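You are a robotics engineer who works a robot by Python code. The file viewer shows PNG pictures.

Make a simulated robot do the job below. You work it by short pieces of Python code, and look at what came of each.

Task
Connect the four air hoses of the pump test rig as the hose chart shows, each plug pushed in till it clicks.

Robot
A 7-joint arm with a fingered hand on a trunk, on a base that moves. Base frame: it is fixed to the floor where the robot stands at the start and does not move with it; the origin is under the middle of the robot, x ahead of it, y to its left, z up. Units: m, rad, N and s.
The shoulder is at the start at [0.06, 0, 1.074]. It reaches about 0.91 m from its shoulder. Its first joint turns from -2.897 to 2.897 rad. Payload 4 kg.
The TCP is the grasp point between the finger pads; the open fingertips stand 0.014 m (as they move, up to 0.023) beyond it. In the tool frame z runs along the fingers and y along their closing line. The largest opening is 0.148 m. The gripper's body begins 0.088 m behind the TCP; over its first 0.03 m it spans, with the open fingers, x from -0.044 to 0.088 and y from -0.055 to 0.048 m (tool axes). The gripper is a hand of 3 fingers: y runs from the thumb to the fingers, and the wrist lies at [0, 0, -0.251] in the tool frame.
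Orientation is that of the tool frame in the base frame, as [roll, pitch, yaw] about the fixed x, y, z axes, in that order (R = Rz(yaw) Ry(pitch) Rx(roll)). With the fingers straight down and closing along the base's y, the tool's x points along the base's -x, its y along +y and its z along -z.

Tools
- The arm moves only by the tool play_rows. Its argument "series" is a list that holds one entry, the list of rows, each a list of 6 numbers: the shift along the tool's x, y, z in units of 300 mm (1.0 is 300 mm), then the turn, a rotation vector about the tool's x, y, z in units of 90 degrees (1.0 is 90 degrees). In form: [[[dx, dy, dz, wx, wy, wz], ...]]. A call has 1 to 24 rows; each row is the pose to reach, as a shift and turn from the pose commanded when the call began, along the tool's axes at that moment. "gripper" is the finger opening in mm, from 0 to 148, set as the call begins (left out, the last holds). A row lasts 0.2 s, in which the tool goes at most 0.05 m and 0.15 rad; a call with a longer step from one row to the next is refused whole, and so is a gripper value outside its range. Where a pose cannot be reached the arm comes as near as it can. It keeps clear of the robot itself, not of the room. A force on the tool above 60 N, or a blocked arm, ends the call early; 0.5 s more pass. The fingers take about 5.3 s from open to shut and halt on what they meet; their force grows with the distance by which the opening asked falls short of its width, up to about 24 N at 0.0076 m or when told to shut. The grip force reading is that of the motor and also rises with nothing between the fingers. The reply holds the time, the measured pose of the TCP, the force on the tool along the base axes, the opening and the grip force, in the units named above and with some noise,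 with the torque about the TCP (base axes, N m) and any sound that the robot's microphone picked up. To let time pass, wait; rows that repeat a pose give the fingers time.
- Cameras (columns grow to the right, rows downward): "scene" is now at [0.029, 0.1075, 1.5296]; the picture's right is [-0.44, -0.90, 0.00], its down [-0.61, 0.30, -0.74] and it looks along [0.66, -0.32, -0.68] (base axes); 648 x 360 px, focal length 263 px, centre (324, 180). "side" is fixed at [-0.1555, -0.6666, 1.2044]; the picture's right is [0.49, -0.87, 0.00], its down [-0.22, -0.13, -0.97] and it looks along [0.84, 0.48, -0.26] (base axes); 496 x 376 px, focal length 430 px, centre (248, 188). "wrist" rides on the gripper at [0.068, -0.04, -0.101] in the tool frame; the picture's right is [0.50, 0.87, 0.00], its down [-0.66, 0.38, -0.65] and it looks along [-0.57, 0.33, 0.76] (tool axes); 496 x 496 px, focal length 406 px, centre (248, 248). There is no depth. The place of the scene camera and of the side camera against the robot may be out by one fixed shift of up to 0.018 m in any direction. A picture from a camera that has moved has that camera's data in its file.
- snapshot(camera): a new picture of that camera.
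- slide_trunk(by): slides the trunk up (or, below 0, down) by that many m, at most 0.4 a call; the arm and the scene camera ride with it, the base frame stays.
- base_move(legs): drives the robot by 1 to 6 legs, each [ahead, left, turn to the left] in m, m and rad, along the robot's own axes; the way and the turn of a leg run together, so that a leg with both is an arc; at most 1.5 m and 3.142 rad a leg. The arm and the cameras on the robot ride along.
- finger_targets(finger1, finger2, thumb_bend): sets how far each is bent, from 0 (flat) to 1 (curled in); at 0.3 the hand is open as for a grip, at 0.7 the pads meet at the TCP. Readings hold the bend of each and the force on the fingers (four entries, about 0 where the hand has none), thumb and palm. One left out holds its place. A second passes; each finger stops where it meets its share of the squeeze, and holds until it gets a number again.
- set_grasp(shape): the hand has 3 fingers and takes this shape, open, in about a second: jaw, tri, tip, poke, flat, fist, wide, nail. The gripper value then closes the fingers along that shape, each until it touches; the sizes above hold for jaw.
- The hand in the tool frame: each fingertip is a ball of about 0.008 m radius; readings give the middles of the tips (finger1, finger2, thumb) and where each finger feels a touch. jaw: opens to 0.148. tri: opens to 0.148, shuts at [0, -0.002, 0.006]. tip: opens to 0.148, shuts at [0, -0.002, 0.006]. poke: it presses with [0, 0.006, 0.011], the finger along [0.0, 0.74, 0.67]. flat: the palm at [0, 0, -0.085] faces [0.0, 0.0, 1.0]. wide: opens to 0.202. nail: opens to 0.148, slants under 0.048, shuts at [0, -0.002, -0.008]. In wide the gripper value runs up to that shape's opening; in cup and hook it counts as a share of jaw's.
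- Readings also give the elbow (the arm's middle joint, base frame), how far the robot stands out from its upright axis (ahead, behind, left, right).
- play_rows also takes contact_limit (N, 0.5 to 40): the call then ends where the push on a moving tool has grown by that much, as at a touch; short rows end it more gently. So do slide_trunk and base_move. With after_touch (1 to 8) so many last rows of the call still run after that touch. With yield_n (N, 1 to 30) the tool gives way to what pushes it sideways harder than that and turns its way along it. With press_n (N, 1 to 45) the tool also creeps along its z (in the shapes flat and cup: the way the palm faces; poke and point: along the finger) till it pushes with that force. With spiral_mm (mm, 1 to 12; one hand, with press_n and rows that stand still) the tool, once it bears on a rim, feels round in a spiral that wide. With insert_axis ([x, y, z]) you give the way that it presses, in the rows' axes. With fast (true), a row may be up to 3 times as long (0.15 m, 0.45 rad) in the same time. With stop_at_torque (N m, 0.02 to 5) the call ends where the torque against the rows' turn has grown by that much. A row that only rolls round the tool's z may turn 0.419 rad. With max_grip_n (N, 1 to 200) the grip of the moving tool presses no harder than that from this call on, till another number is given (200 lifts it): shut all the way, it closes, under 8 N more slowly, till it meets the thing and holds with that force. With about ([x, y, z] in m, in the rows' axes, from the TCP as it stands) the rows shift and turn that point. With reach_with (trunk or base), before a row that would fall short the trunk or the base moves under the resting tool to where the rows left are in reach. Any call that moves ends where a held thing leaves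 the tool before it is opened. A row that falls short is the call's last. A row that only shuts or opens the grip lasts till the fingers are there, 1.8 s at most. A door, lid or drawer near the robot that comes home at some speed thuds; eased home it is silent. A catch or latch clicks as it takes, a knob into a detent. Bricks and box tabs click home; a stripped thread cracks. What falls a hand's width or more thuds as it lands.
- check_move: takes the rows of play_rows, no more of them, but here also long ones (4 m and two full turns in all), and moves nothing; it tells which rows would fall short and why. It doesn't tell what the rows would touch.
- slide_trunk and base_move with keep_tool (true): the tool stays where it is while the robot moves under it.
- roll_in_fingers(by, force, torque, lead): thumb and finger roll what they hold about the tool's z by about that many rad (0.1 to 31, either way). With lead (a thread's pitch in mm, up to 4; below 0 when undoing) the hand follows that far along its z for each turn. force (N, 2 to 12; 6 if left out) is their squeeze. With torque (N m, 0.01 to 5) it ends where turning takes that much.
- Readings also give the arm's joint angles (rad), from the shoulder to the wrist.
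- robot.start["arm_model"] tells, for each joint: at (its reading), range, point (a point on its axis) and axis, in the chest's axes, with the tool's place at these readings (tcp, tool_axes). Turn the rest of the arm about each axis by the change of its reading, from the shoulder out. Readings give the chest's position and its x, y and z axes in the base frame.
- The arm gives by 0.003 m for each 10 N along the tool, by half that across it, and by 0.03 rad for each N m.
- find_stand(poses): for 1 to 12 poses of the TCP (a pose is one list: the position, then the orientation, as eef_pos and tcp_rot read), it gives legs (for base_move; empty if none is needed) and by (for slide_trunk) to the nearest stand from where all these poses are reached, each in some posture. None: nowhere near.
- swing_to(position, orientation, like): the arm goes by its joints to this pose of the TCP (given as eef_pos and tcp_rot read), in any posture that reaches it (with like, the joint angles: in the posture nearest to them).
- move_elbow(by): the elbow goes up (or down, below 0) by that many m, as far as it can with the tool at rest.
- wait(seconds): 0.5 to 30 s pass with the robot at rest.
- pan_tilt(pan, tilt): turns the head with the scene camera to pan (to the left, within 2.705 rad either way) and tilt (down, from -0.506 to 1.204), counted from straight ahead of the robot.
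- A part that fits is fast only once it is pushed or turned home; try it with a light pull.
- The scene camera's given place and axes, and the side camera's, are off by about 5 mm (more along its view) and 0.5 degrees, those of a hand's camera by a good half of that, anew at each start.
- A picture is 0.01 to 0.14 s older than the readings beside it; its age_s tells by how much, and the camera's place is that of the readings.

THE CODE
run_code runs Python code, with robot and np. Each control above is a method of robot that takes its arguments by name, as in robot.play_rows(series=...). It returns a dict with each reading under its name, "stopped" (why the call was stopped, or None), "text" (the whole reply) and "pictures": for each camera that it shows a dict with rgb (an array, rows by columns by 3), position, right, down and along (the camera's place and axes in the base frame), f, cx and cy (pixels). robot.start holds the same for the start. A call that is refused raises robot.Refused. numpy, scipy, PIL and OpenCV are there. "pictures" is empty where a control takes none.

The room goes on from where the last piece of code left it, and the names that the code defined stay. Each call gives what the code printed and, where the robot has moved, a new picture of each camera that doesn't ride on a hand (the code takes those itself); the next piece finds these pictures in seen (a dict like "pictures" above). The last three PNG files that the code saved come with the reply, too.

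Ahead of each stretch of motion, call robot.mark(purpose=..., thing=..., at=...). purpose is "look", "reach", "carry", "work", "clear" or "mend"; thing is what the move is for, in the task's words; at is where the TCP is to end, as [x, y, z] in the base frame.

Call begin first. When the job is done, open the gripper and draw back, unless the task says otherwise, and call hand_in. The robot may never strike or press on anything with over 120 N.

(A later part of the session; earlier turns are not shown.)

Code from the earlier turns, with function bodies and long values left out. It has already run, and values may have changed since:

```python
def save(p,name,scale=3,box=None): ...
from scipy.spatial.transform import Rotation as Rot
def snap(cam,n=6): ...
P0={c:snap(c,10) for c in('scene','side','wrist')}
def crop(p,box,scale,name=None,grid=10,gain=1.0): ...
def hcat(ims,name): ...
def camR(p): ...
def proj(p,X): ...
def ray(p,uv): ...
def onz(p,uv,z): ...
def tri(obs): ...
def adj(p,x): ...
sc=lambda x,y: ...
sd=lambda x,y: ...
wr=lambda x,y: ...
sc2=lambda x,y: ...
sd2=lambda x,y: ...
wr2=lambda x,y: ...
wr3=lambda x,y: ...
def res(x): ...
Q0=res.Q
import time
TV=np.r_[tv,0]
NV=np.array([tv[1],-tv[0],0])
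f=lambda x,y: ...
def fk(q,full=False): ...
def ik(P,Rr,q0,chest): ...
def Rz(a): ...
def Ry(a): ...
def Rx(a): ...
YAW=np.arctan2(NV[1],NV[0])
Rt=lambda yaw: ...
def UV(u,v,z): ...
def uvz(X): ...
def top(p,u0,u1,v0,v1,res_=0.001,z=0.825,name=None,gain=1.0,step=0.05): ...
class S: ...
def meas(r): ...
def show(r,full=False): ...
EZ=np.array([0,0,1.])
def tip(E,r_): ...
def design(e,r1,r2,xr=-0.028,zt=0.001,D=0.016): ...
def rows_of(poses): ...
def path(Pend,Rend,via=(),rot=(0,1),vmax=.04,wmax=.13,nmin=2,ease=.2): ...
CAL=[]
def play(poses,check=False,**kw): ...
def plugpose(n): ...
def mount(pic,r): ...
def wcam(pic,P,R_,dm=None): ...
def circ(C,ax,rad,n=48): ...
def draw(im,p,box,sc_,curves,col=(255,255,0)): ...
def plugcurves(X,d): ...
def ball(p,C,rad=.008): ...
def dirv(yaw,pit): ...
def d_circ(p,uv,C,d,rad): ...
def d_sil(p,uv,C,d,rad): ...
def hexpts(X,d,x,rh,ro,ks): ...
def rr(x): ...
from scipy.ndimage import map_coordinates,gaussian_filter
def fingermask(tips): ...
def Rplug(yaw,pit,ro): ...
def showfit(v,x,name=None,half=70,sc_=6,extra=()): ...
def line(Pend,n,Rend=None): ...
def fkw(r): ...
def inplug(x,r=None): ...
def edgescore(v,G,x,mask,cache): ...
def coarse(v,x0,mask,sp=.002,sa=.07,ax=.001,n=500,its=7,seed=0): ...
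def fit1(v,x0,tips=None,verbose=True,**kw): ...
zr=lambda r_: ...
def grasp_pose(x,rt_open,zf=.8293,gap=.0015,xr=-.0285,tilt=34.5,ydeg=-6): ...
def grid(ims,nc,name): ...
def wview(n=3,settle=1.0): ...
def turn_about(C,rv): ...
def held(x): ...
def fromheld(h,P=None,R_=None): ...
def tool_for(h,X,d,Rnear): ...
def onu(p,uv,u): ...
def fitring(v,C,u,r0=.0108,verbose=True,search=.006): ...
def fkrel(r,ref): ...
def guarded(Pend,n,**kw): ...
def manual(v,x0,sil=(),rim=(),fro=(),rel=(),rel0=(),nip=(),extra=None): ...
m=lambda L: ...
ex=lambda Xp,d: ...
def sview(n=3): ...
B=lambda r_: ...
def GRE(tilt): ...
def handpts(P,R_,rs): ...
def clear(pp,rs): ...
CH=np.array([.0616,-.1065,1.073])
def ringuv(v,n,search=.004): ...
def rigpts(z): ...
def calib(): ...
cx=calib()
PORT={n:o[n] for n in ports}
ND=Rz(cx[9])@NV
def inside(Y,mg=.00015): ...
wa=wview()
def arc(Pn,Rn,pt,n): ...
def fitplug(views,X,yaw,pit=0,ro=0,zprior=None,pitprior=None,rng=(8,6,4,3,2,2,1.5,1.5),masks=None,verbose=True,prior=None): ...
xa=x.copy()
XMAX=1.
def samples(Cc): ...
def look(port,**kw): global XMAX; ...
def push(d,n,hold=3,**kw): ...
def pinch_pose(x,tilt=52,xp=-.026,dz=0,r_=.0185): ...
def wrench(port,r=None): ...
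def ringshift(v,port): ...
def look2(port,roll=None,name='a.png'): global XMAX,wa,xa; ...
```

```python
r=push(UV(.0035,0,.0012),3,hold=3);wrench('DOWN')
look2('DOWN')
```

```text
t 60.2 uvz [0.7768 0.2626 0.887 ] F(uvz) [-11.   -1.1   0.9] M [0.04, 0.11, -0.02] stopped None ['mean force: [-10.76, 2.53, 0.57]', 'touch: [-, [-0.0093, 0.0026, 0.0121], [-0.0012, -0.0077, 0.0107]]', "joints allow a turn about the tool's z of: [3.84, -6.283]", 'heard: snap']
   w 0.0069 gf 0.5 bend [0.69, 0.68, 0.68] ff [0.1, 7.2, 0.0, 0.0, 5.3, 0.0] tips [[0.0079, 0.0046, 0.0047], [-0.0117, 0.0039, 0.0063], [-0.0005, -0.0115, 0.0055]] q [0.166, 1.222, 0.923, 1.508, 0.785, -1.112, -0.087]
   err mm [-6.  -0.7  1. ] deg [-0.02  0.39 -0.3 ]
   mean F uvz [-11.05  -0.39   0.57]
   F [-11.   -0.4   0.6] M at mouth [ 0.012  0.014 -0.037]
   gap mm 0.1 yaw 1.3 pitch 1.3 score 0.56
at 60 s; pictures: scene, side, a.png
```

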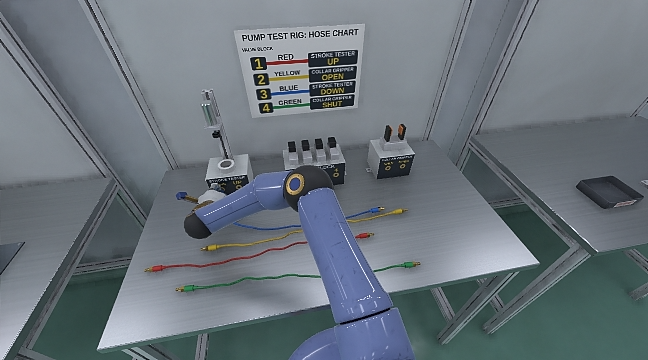

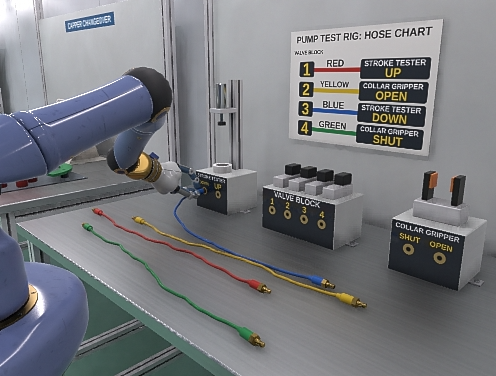

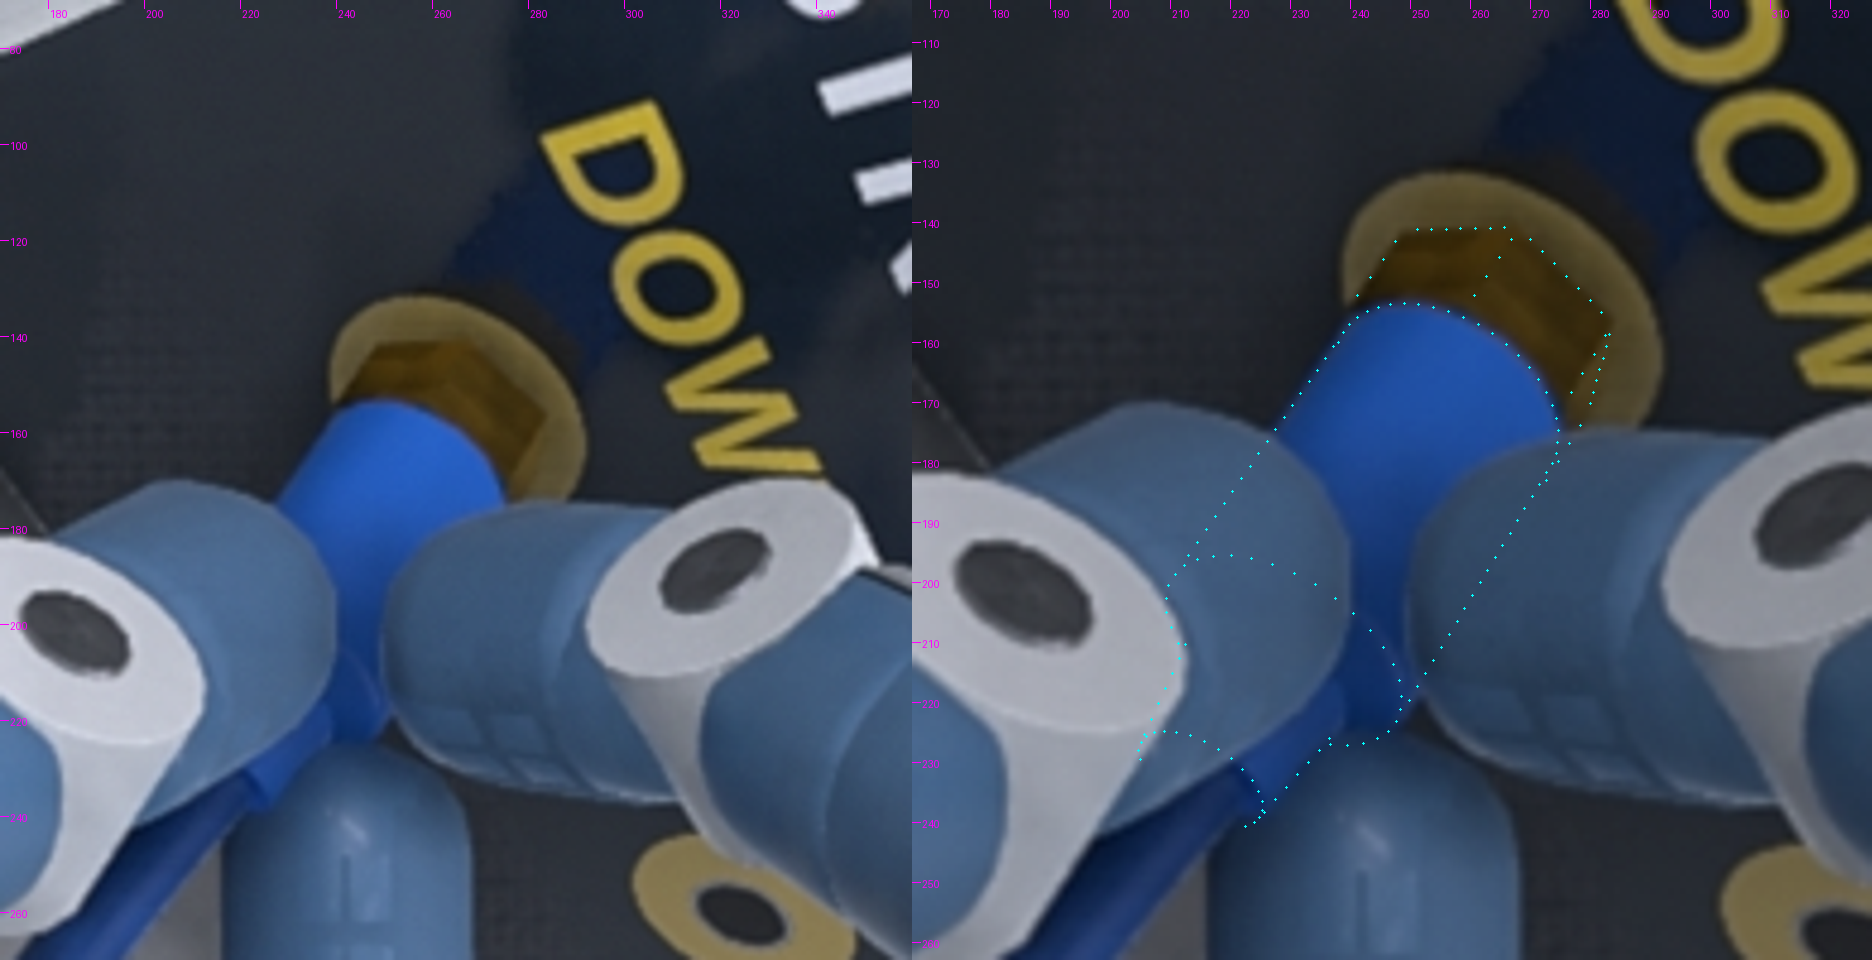

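```python
print(uvz(S.P),uvz(PORT['DOWN']));HOME=(S.P-PORT['DOWN'],S.R.copy(),meas(S.r)[0]-PORT['DOWN']);print(uvz(HOME[0]),uvz(HOME[2]),Rot.from_matrix(Rz(-YAW)@S.R@GRE(0).T).as_euler('ZYX',degrees=True))
Pm,Rm=meas(S.r);print([uvz(Pm+Rm@t-PORT['DOWN'])*1000 for t in S.r['fingertips']])
scq=adj(Q0['scene'],cx[12:18])
def cview(n=4):
    p=snap('scene',n);q=dict(scq);q['position']=scq['position']+p['position']-P0['scene']['position'];q['rgb']=p['rgb'];q['rgbf']=p['rgbf'];return q
def tops():
    a=top(cview(),.4,.85,-.5,.52,.0006,z=.8265);b=top(sview(4),.4,.85,-.5,.52,.0006,z=.8265);grid([a,b],1,'b.png')
tops();crop(sview(),(240,240,400,330),10,'a.png')
```

```text
[0.7827 0.2633 0.886 ] [0.8158 0.2655 0.8757]
[-0.033  -0.0022  0.0103] [-0.039  -0.0029  0.0113] [  2.1709 -62.      -0.    ]
[array([-30.5172,  -2.6711,  17.0674]), array([-37.0442, -12.0859,   1.0684]), array([-37.4156,   6.8492,   3.2043])]
at 60 s; pictures: b.png, a.png
```

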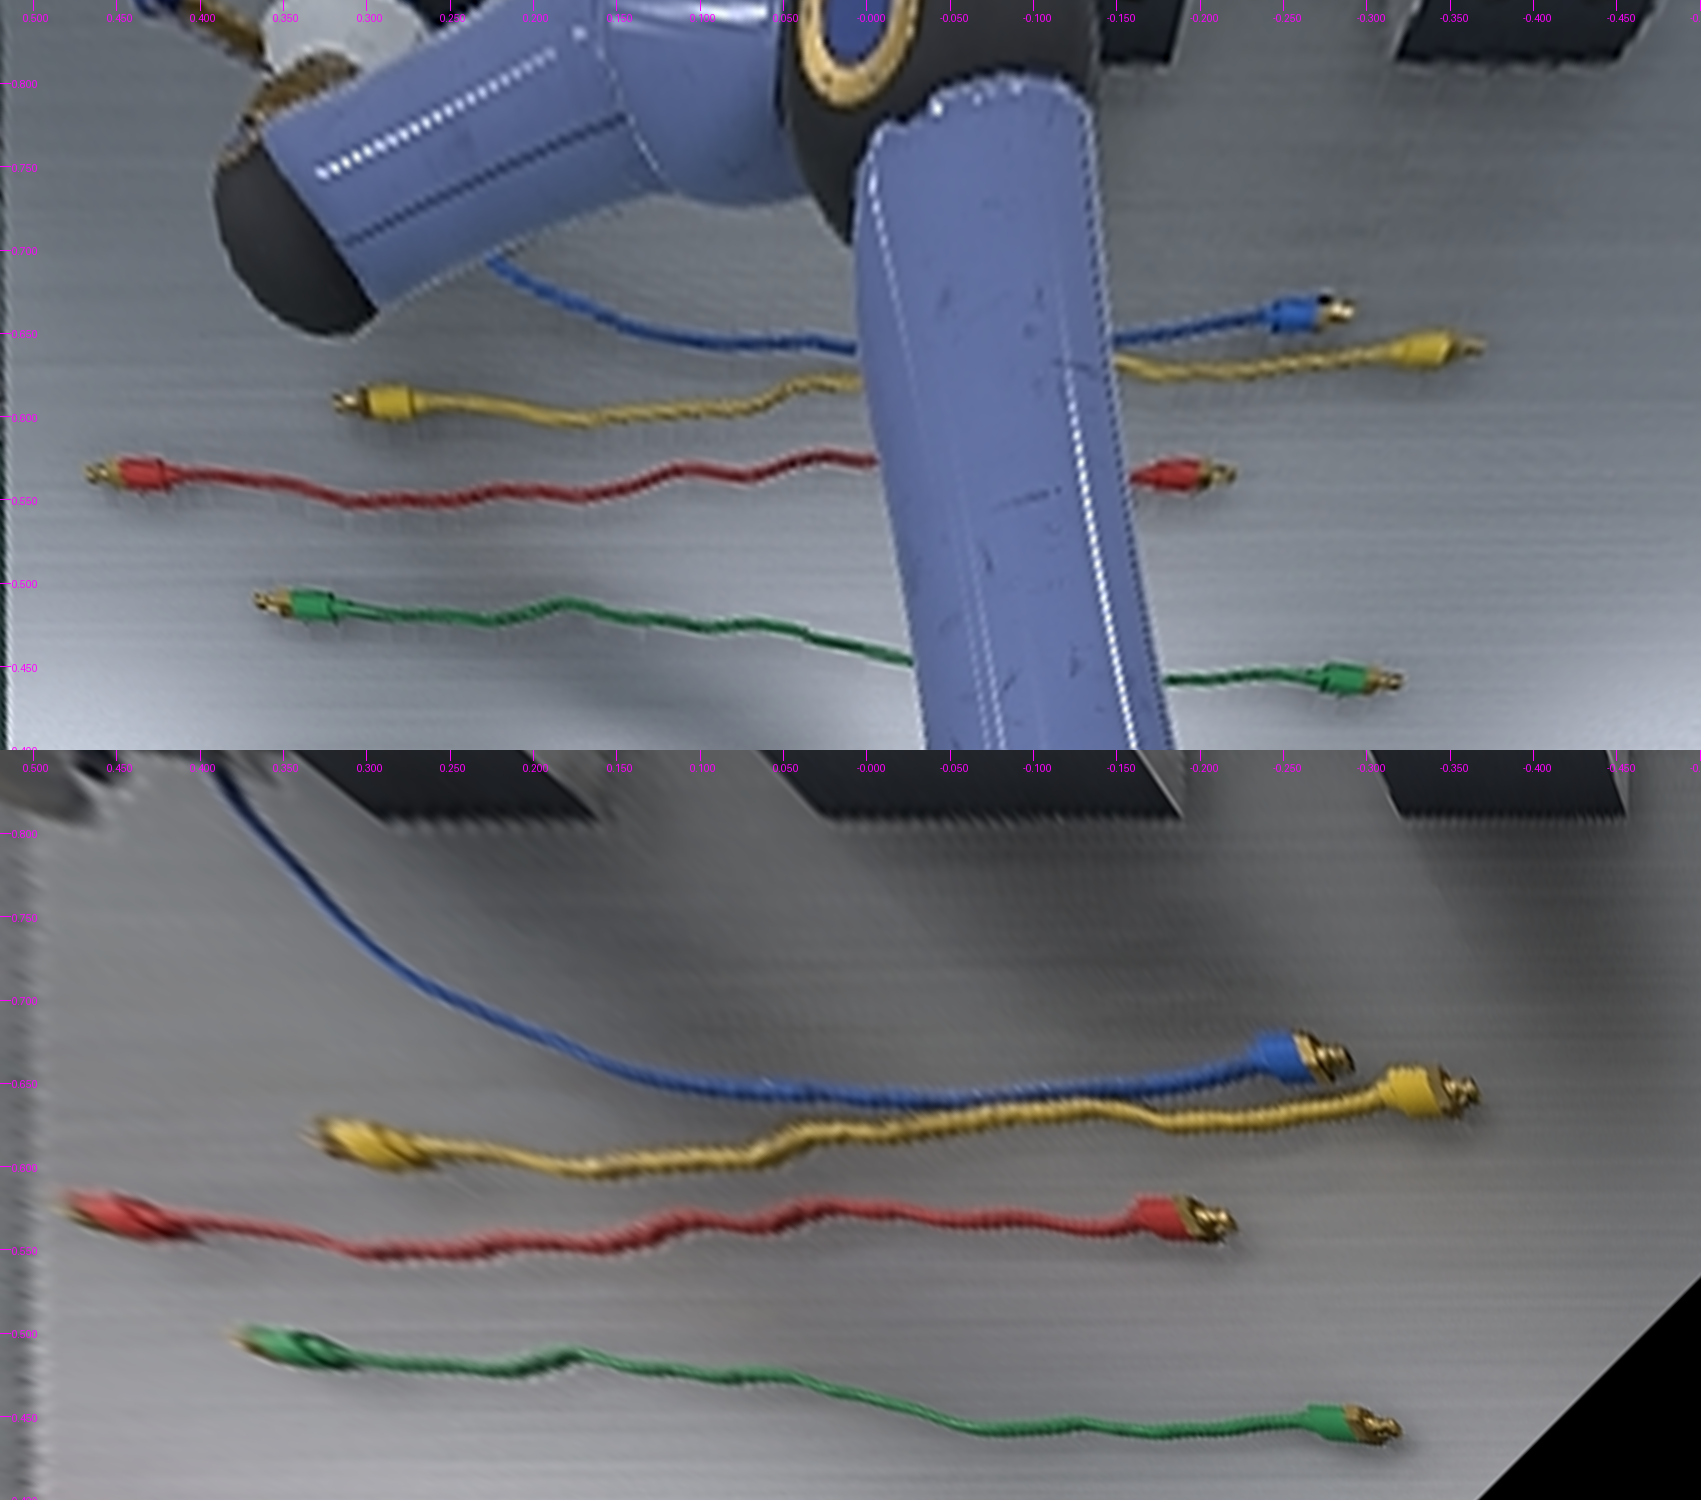

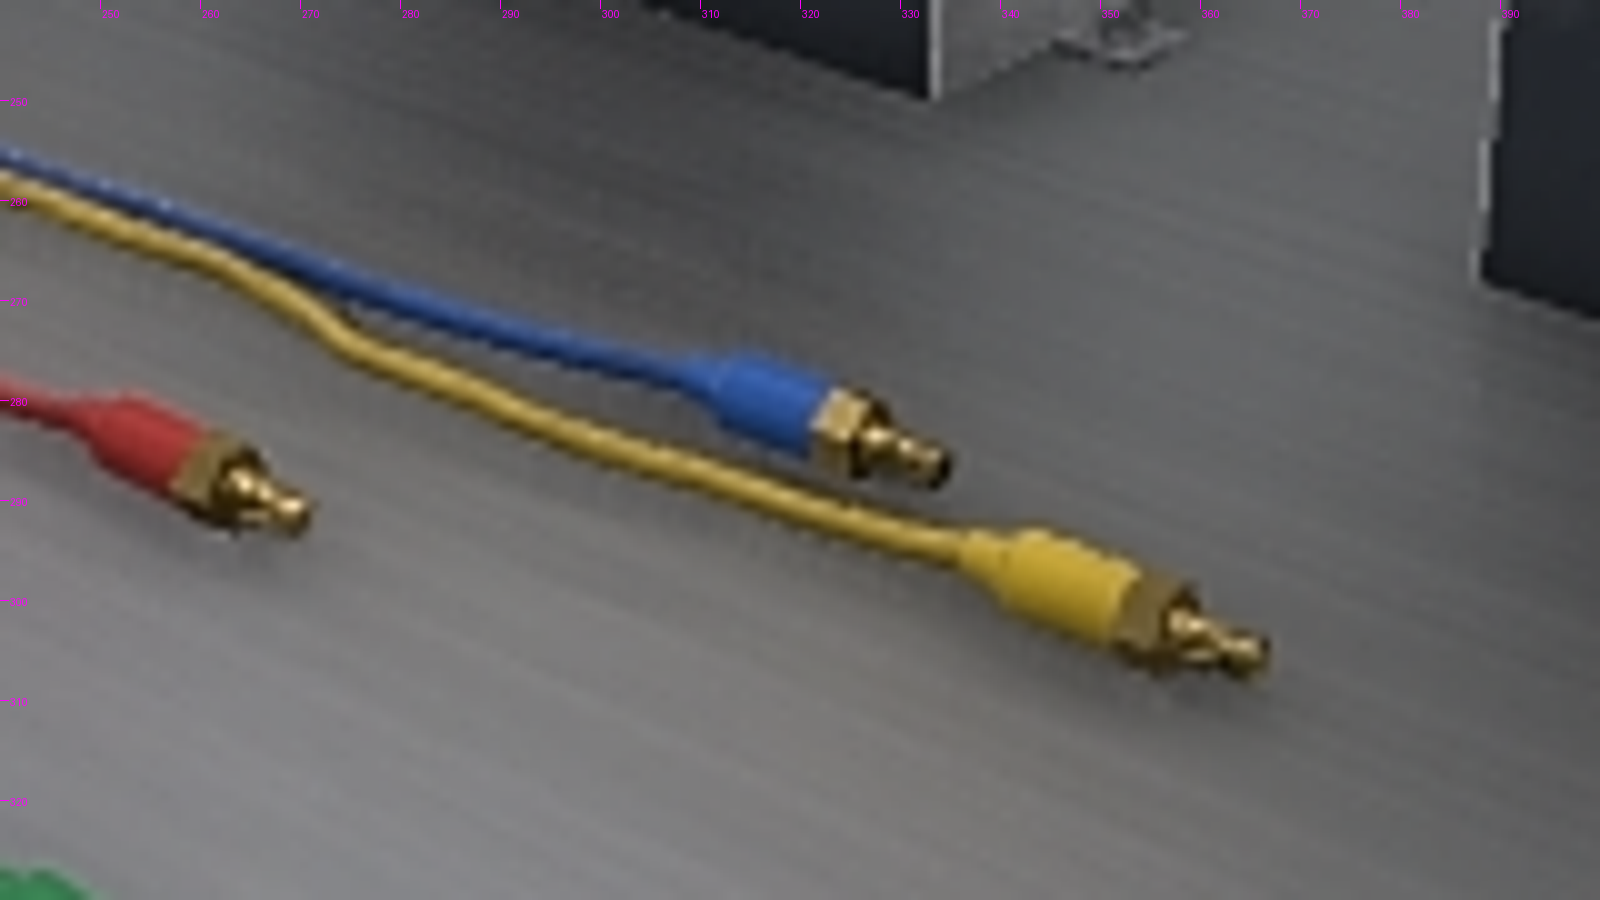

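```python
robot.mark(purpose='work',thing='blue plug in DOWN, light pull',at=(S.P-.013*ND).tolist())
P_=S.P.copy()
r=play([(P_-ND*d/1000,S.R) for d in(2,5,7,8,8.5,10,12,13.5,13.5,13.5)],gripper=0,max_grip_n=8);wrench('DOWN')
look2('DOWN')
```

```text
t 63.3 uvz [0.7665 0.2635 0.885 ] F(uvz) [-1.   0.5  0.4] M [0.01, 0.03, -0.01] stopped stopped in row 10: the held thing left the tool; the commanded pose is now the measured one ['mean force: [-0.29, 1.07, 1.58]', "joints allow a turn about the tool's z of: [3.84, -6.283]", 'stopped in row 10: the held thing left the tool; the commanded pose is now the measured one']
   w 0.0001 gf 8.2 bend [0.71, 0.69, 0.7] ff [0.0, 0.1, 0.0, 0.1, 0.0, 0.0] tips [[0.0024, 0.0039, 0.0068], [-0.0079, 0.0043, 0.006], [0.0004, -0.0057, 0.0083]] q [0.164, 1.208, 0.922, 1.552, 0.78, -1.143, -0.058]
   err mm [-2.8  0.2 -1. ] deg [-0.09  0.12 -0.55]
   F [-0.6  1.   1.6] M at mouth [-0.01   0.104 -0.058]
   gap mm 0.4 yaw 1.9 pitch 2.0 score 0.7
at 63 s; pictures: scene, side, a.png
```

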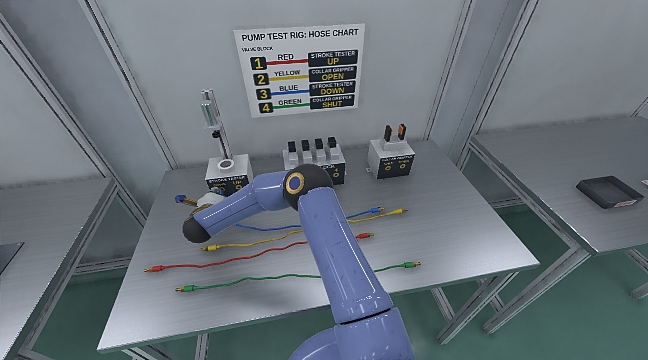

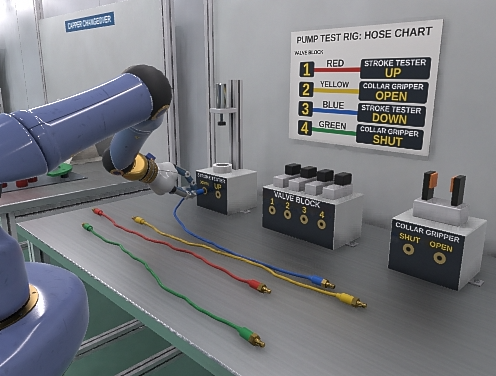

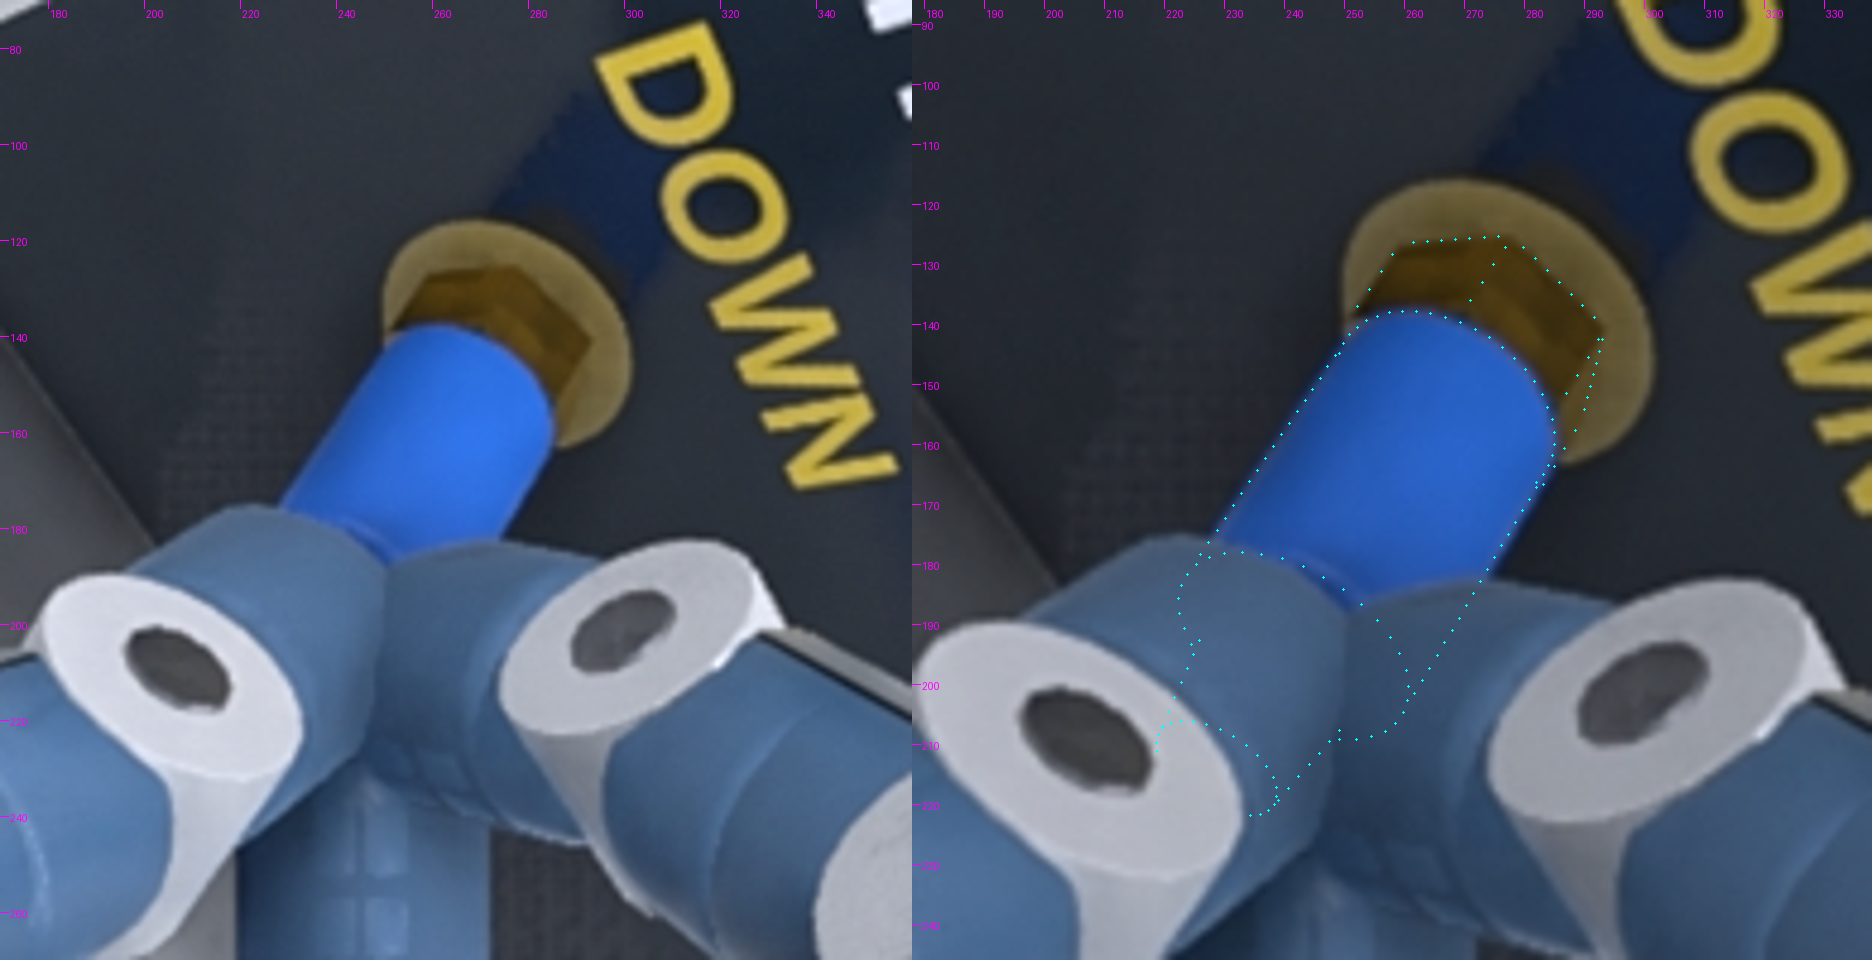

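```python
def resync():
    Pm,Rm=meas(S.r);ref=CAL[-1] if not hasattr(S,'free') else S.free
    S.P=(Pm+fk(S.r['joint angles'])[0]-fk(ref[2]['joint angles'])[0]+meas(ref[2])[0])/2;S.R=Rm
resync();print(uvz(S.P))
ZP=.8285;TILT=52
def plugx(u,v,ydeg):
    y=YAW+np.radians(ydeg);return np.r_[UV(u,v,ZP)+.019*dirv(y,0),y,0,0]
xp=plugx(.662,-.256,-85)
Pg,Rg=pinch_pose(xp,TILT,xp=-.022,r_=.0215)
pp=path(Pg+[0,0,.022],Rg,via=[S.P+UV(-.025,0,.012),UV(.70,.2,.96),UV(.66,-.24,.92)],rot=(.1,.92),vmax=.042)
clear(pp,[.0215]*3);print(robot.check_move(series=[rows_of(pp)])['text'])
def simq(pp,every=4):
    q=np.array(S.r['joint angles'])
    for i,(P,R_) in enumerate(pp):
        q,e=ik(P,R_,q,CH)
        if i%every==every-1 or i==len(pp)-1: print('  ',q.round(2),'elbow',uvz(fk(q,True)[2][3]+CH).round(2),round(e,4))
simq(pp)
```

```text
[0.7657 0.2634 0.8865]
rows 21 lowest body 0.877 ('palm', 20) lowest 0.842 ('f2', 20) max u 0.785 ('f1', 0)
every row is in reach
fingertips at the last pose, as now bent (base frame): [[0.57, -0.427, 0.862], [0.566, -0.42, 0.855], [0.578, -0.425, 0.856]]
   [ 0.27  1.05  1.    1.82  0.86 -1.25  0.02] elbow [ 0.45 -0.04  1.23] 0.0
   [ 0.43  0.94  1.04  1.96  1.1  -1.46  0.2 ] elbow [ 0.43 -0.09  1.26] 0.0
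   [ 0.56  0.95  1.02  1.89  1.32 -1.58  0.32] elbow [ 0.43 -0.12  1.25] 0.0
   [ 0.71  1.    0.96  1.73  1.47 -1.64  0.36] elbow [ 0.43 -0.17  1.24] 0.0
   [ 0.82  1.1   0.86  1.65  1.43 -1.57  0.36] elbow [ 0.42 -0.21  1.2 ] 0.0
   [ 0.82  1.11  0.86  1.65  1.42 -1.56  0.36] elbow [ 0.43 -0.21  1.2 ] 0.0
at 63 s; pictures: scene, side
```

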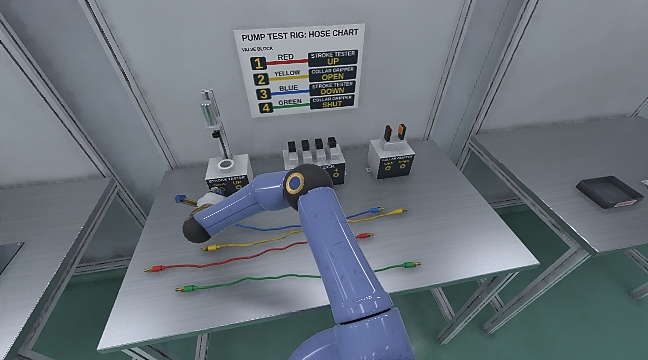

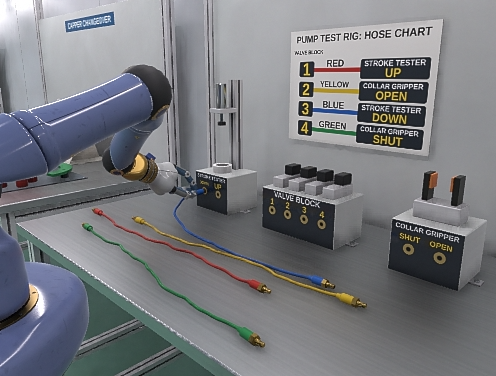

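```python
def pre(xp): 
    Pg,Rg=pinch_pose(xp,TILT,xp=-.022,r_=.0215);return Pg-.022*dirv(xp[3],0)+[0,0,.013],Rg,Pg
Pp,Rg,Pg=pre(xp)
pp=path(Pp,Rg,via=[S.P+UV(-.025,0,.012),UV(.70,.2,.96),Pp-.07*dirv(xp[3],0)+[0,0,.05]],rot=(.1,.92),vmax=.042)
clear(pp,[.0215]*3)
robot.mark(purpose='reach',thing='blue hose, right plug',at=Pg.tolist())
r=play(pp,gripper=27)
def lookplug(x0,**kw):
    global wa,xa
    wa=wview();kw=dict(dict(sp=.003,sa=.08,ax=.003),**kw);mask=fingermask(S.r['fingertips']);c=[]
    for k,ro in enumerate((0,.35,-.35)):
        x=np.array(x0,float);x[5]+=ro;x=coarse(wa,x,mask,seed=k,n=350,**kw)
        x=fitplug([wa],x[:3],*x[3:],masks=[mask],rng=(2,1.5,1.25,1.25),verbose=False);c.append((fitplug.score,x))
    x=max(c,key=lambda t:t[0])[1];print('free fit',uvz(x[:3]),np.degrees(x[4]).round(1))
    xa=fitplug([wa],onz(wa,proj(wa,x[:3]),ZP),x[3],0,x[5],masks=[mask],rng=(2,1.5,1.25),prior=lambda x:np.r_[np.ones(30)*(x[2]-ZP)/.002,np.ones(20)*x[4]/.05]);inplug(xa)
    hcat([crop(wa,(60,20,440,400),2.5,grid=20,gain=1.2),showfit(wa,xa,half=80)],'a.png')
lookplug(xp)
```

```text
rows 21 lowest body 0.868 ('palm', 20) lowest 0.834 ('f2', 20) max u 0.785 ('f1', 0)
t 68.4 uvz [ 0.6625 -0.232   0.8543] F(uvz) [-0.4  0.2  0.2] M [0.01, -0.01, 0.02] stopped None ["joints allow a turn about the tool's z of: [2.618, -3.316]"]
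   w 0.0269 gf 0.1 bend [0.63, 0.63, 0.63] ff [0.1, 0.0, 0.1, 0.0, 0.0, 0.0] tips [[0.0175, 0.0103, 0.005], [-0.0191, 0.0109, 0.0059], [-0.0004, -0.023, 0.0054]] q [0.773, 1.129, 0.853, 1.639, 1.433, -1.58, 0.401]
   err mm [2.5 1.  0.6] deg [ 0.04 -0.18  0.19]
free fit [ 0.6613 -0.2747  0.8294] -1.0
plug [ 0.6608 -0.2756  0.8285] yaw -87.97 pitch -0.12 roll 37.5 score 0.71
   f1 [-26.2   1.3  38. ] rho 38.0 elev 88.0
   f2 [-43.8 -18.4  12.7] rho 22.4 elev 34.0
   th [-46.7  20.2  12.4] rho 23.7 elev 31.0
at 68 s; pictures: scene, side, a.png
```

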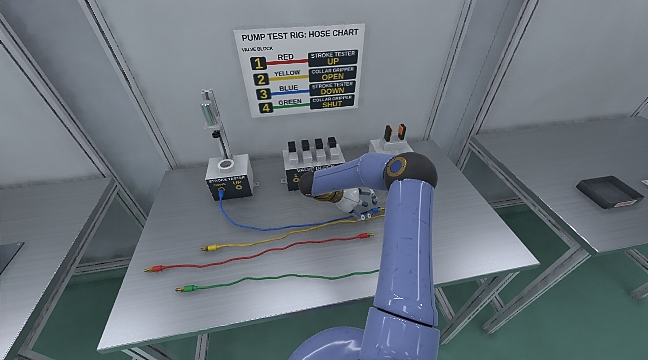

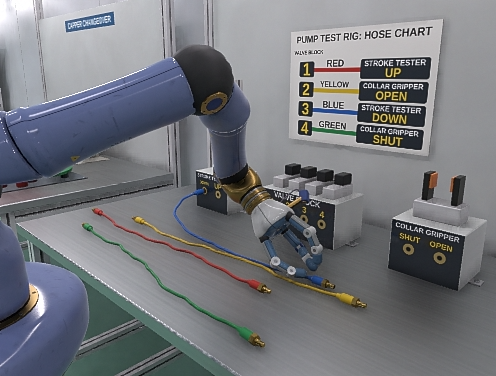

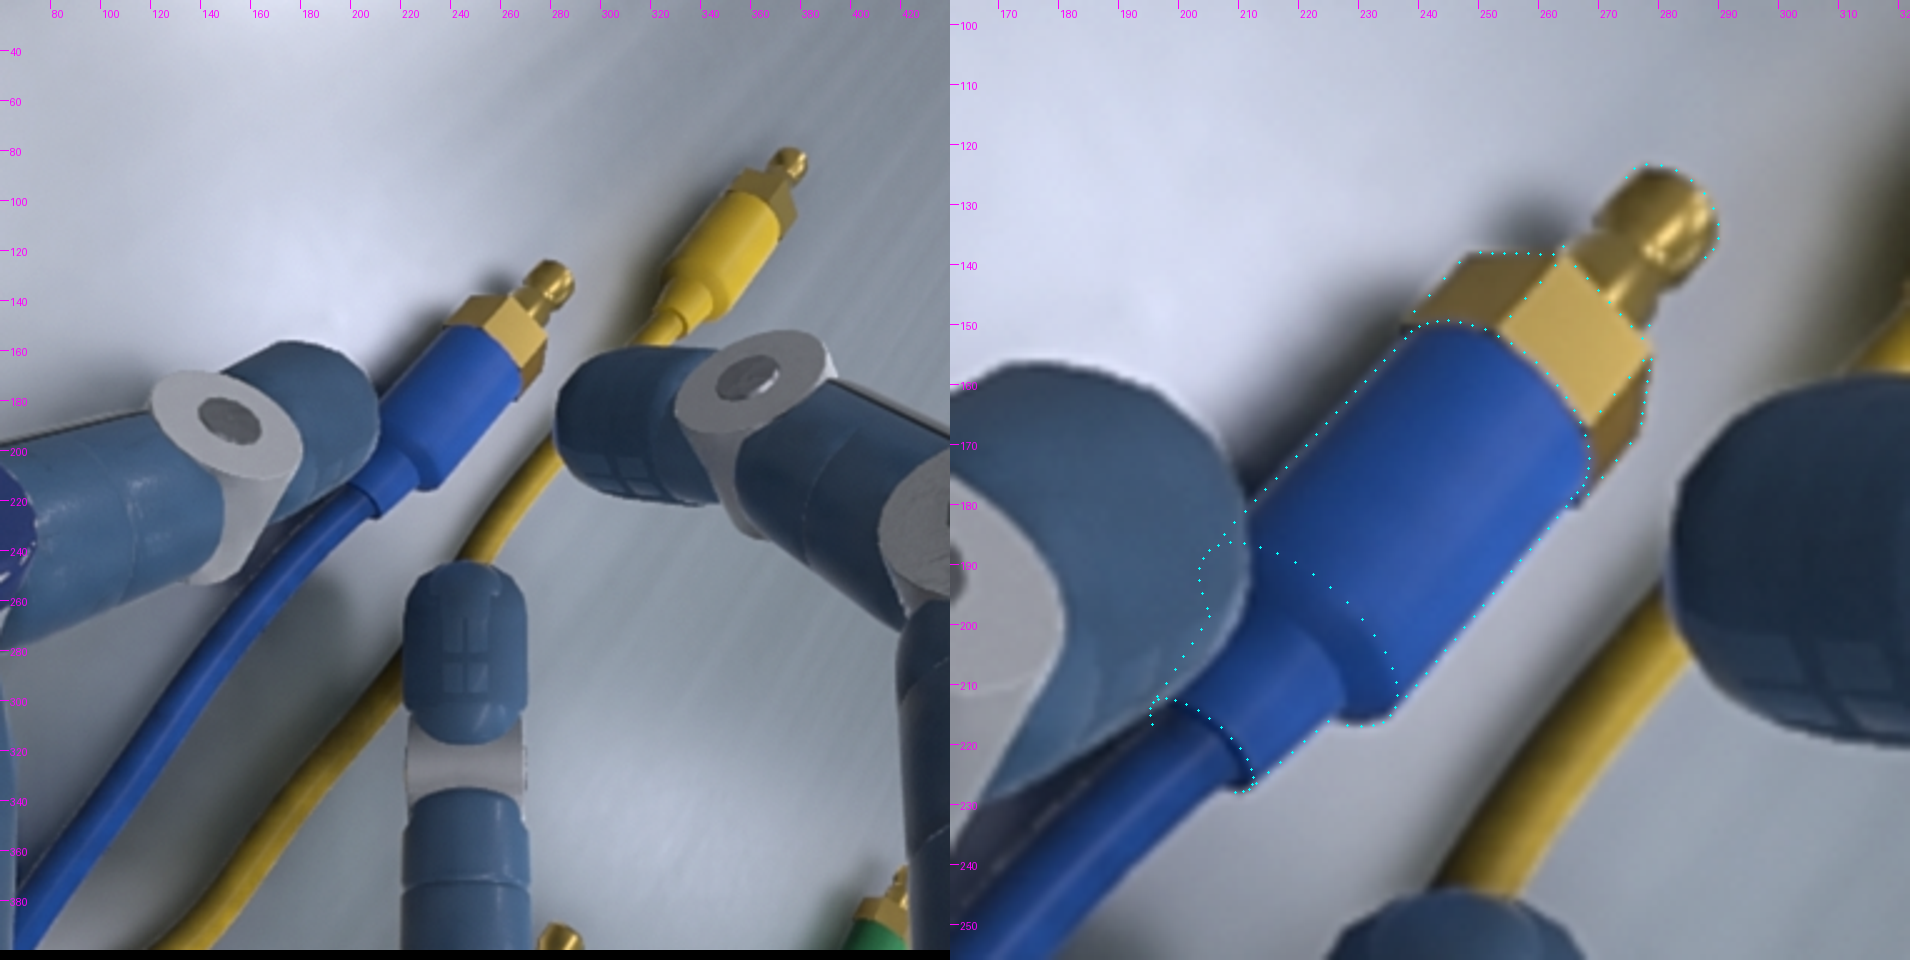

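```python
xp=xa.copy()
Pg,Rg=pinch_pose(xp,TILT,xp=-.0245,r_=.0215)
S.ref=(S.P.copy(),S.R.copy(),S.r)
pp=path(Pg+[0,0,.003],Rg,via=[Pg+[0,0,.008]-.003*dirv(xp[3],0)],vmax=.0065,rot=(0,.7))+[(Pg+[0,0,z],Rg) for z in(.002,.001,0,-.001)]
r=play(pp,contact_limit=2.5)
Pm=fkrel(r,S.ref);print('fk',uvz(Pm),'Pg',uvz(Pg))
if r['stopped']: S.P=Pg.copy();S.P[2]=Pm[2]
wa=wview();xa=fit1(wa,xp,S.r['fingertips'],sp=.0015,sa=.03);inplug(xa)
hcat([crop(wa,(60,20,440,400),2.5,grid=20,gain=1.2),showfit(wa,xa,half=80)],'a.png')
```

```text
t 70.8 uvz [ 0.6613 -0.2507  0.8447] F(uvz) [-0.1 -0.3  1.9] M [0.02, 0.11, 0.05] stopped stopped in row 9: the force on the tool changed by as much as was asked; the commanded pose now lies on the row's line, as far along as the tool got ["joints allow a turn about the tool's z of: [2.793, -3.316]", "stopped in row 9: the force on the tool changed by as much as was asked; the commanded pose now lies on the row's line, as far along as the tool got"]
   w 0.0266 gf 0.0 bend [0.63, 0.63, 0.63] ff [0.0, 0.1, 0.1, 0.1, 0.0, 0.0] tips [[0.0175, 0.0103, 0.005], [-0.0178, 0.0122, 0.0063], [-0.0004, -0.023, 0.0054]] q [0.794, 1.168, 0.848, 1.588, 1.424, -1.588, 0.396]
   err mm [1.3 2.2 4.9] deg [-0.1  -0.02 -0.05]
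fk [ 0.6599 -0.2522  0.8432] Pg [ 0.66   -0.253   0.8408]
plug [ 0.6614 -0.2761  0.8292] yaw -88.18 pitch -0.72 roll 37.4 score 0.65
   f1 [-7.  -0.7 26.8] rho 26.8 elev 88.0
   f2 [-23.9 -20.1   2.5] rho 20.2 elev 7.0
   th [-26.3  19.1   1. ] rho 19.1 elev 3.0
at 71 s; pictures: scene, side, a.png
```

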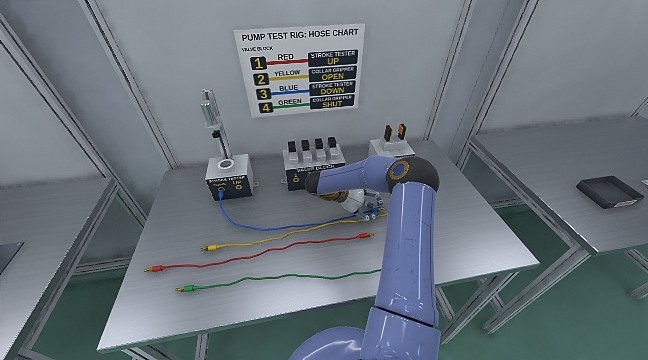

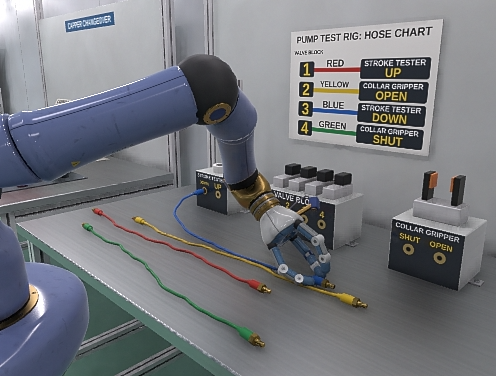

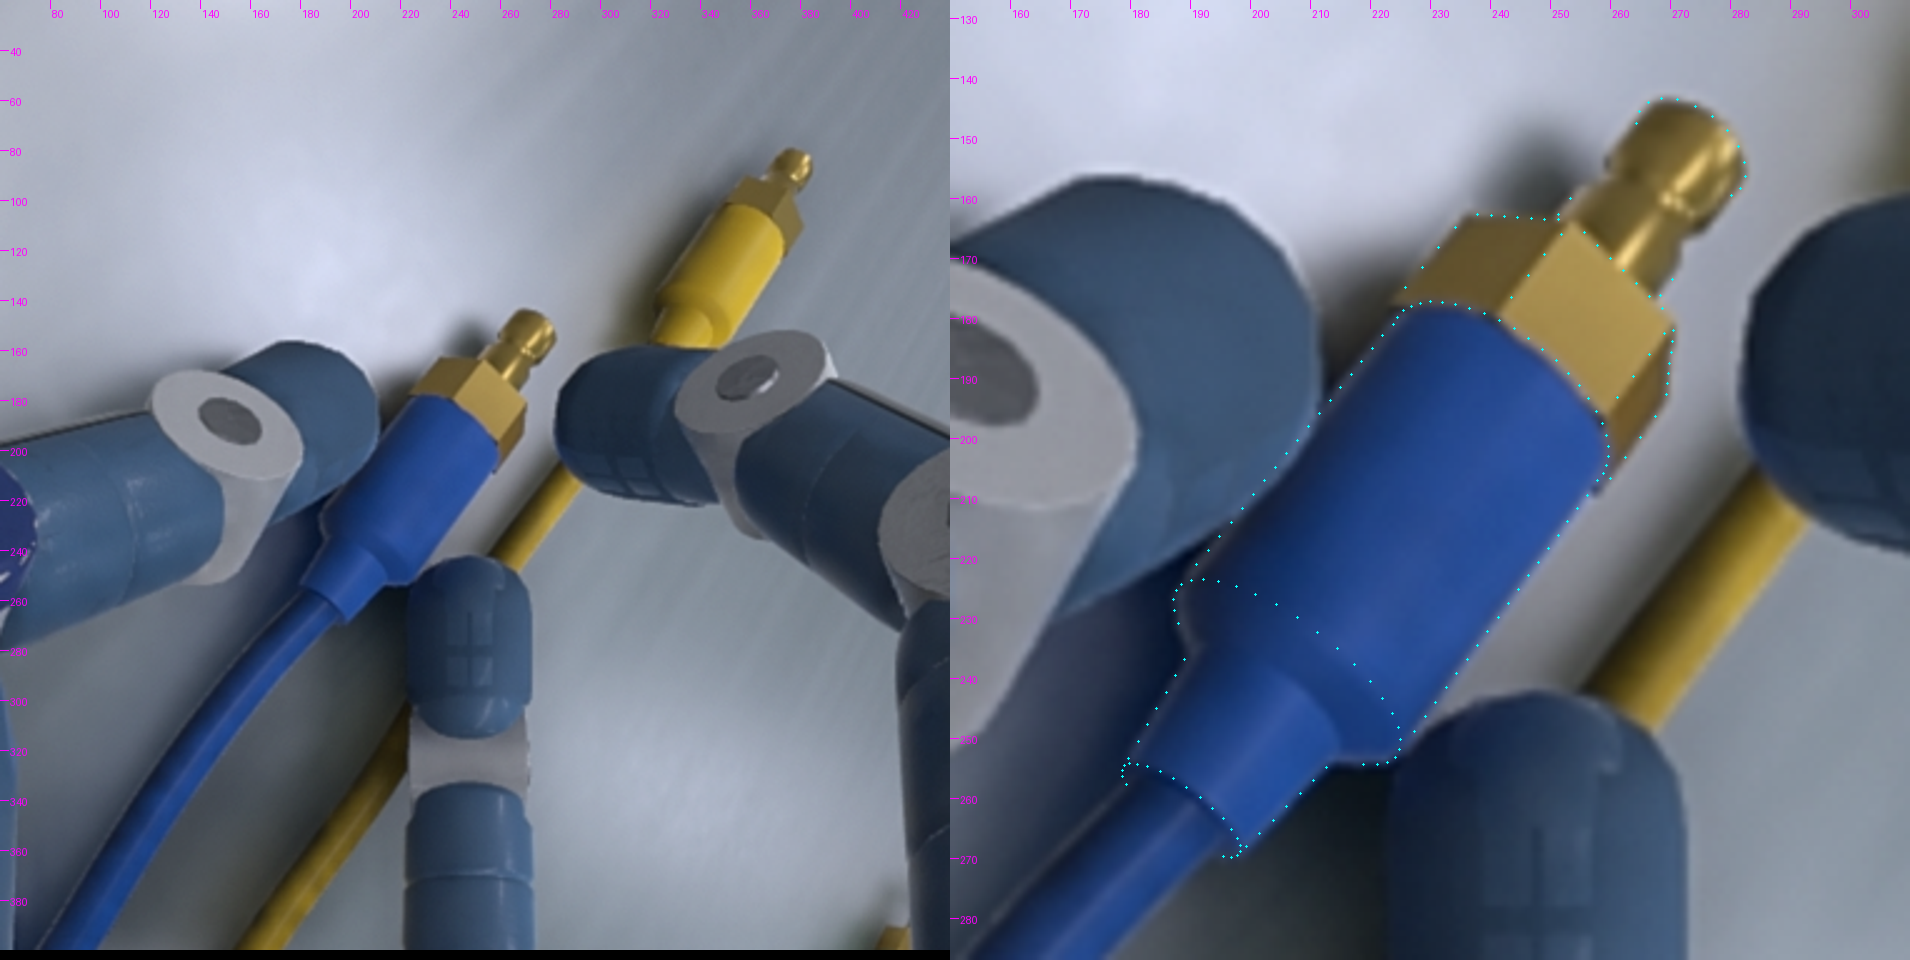

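```python
H=held(xa)
r=push(np.array([0,0,-.0018]),3,hold=4,gripper=13,max_grip_n=6)
wa=wview();xa=fit1(wa,xp,S.r['fingertips'],sp=.0025,sa=.08);inplug(xa)
hcat([crop(wa,(60,20,440,400),2.5,grid=20,gain=1.2),showfit(wa,xa,half=80)],'a.png')
```

```text
t 73.1 uvz [ 0.6617 -0.2506  0.8422] F(uvz) [0.4 0.1 1.3] M [0.0, -0.02, 0.01] stopped None ['mean force: [-0.03, 0.04, 0.01]', 'touch: [-, [-0.0092, 0.0024, 0.0057], [-0.0033, -0.0103, 0.0067]]', "joints allow a turn about the tool's z of: [2.793, -3.316]"]
   w 0.0133 gf 1.9 bend [0.7, 0.68, 0.66] ff [0.0, 3.3, 0.0, 0.0, 3.0, 0.1] tips [[0.0079, 0.0053, 0.0029], [-0.0098, 0.0088, 0.0048], [-0.001, -0.0138, 0.0056]] q [0.792, 1.171, 0.845, 1.587, 1.422, -1.587, 0.4]
   err mm [1.7 2.4 0.8] deg [-0.09 -0.19  0.18]
   mean F uvz [-0.04  0.03  0.01]
plug [ 0.6622 -0.2779  0.8288] yaw -84.33 pitch 0.3 roll 24.0 score 0.5
   f1 [-16.8  -0.8  18.4] rho 18.4 elev 87.0
   f2 [-24.5 -12.3   6.5] rho 13.9 elev 28.0
   th [-24.6  11.8   3.2] rho 12.2 elev 15.0
at 73 s; pictures: scene, side, a.png
```

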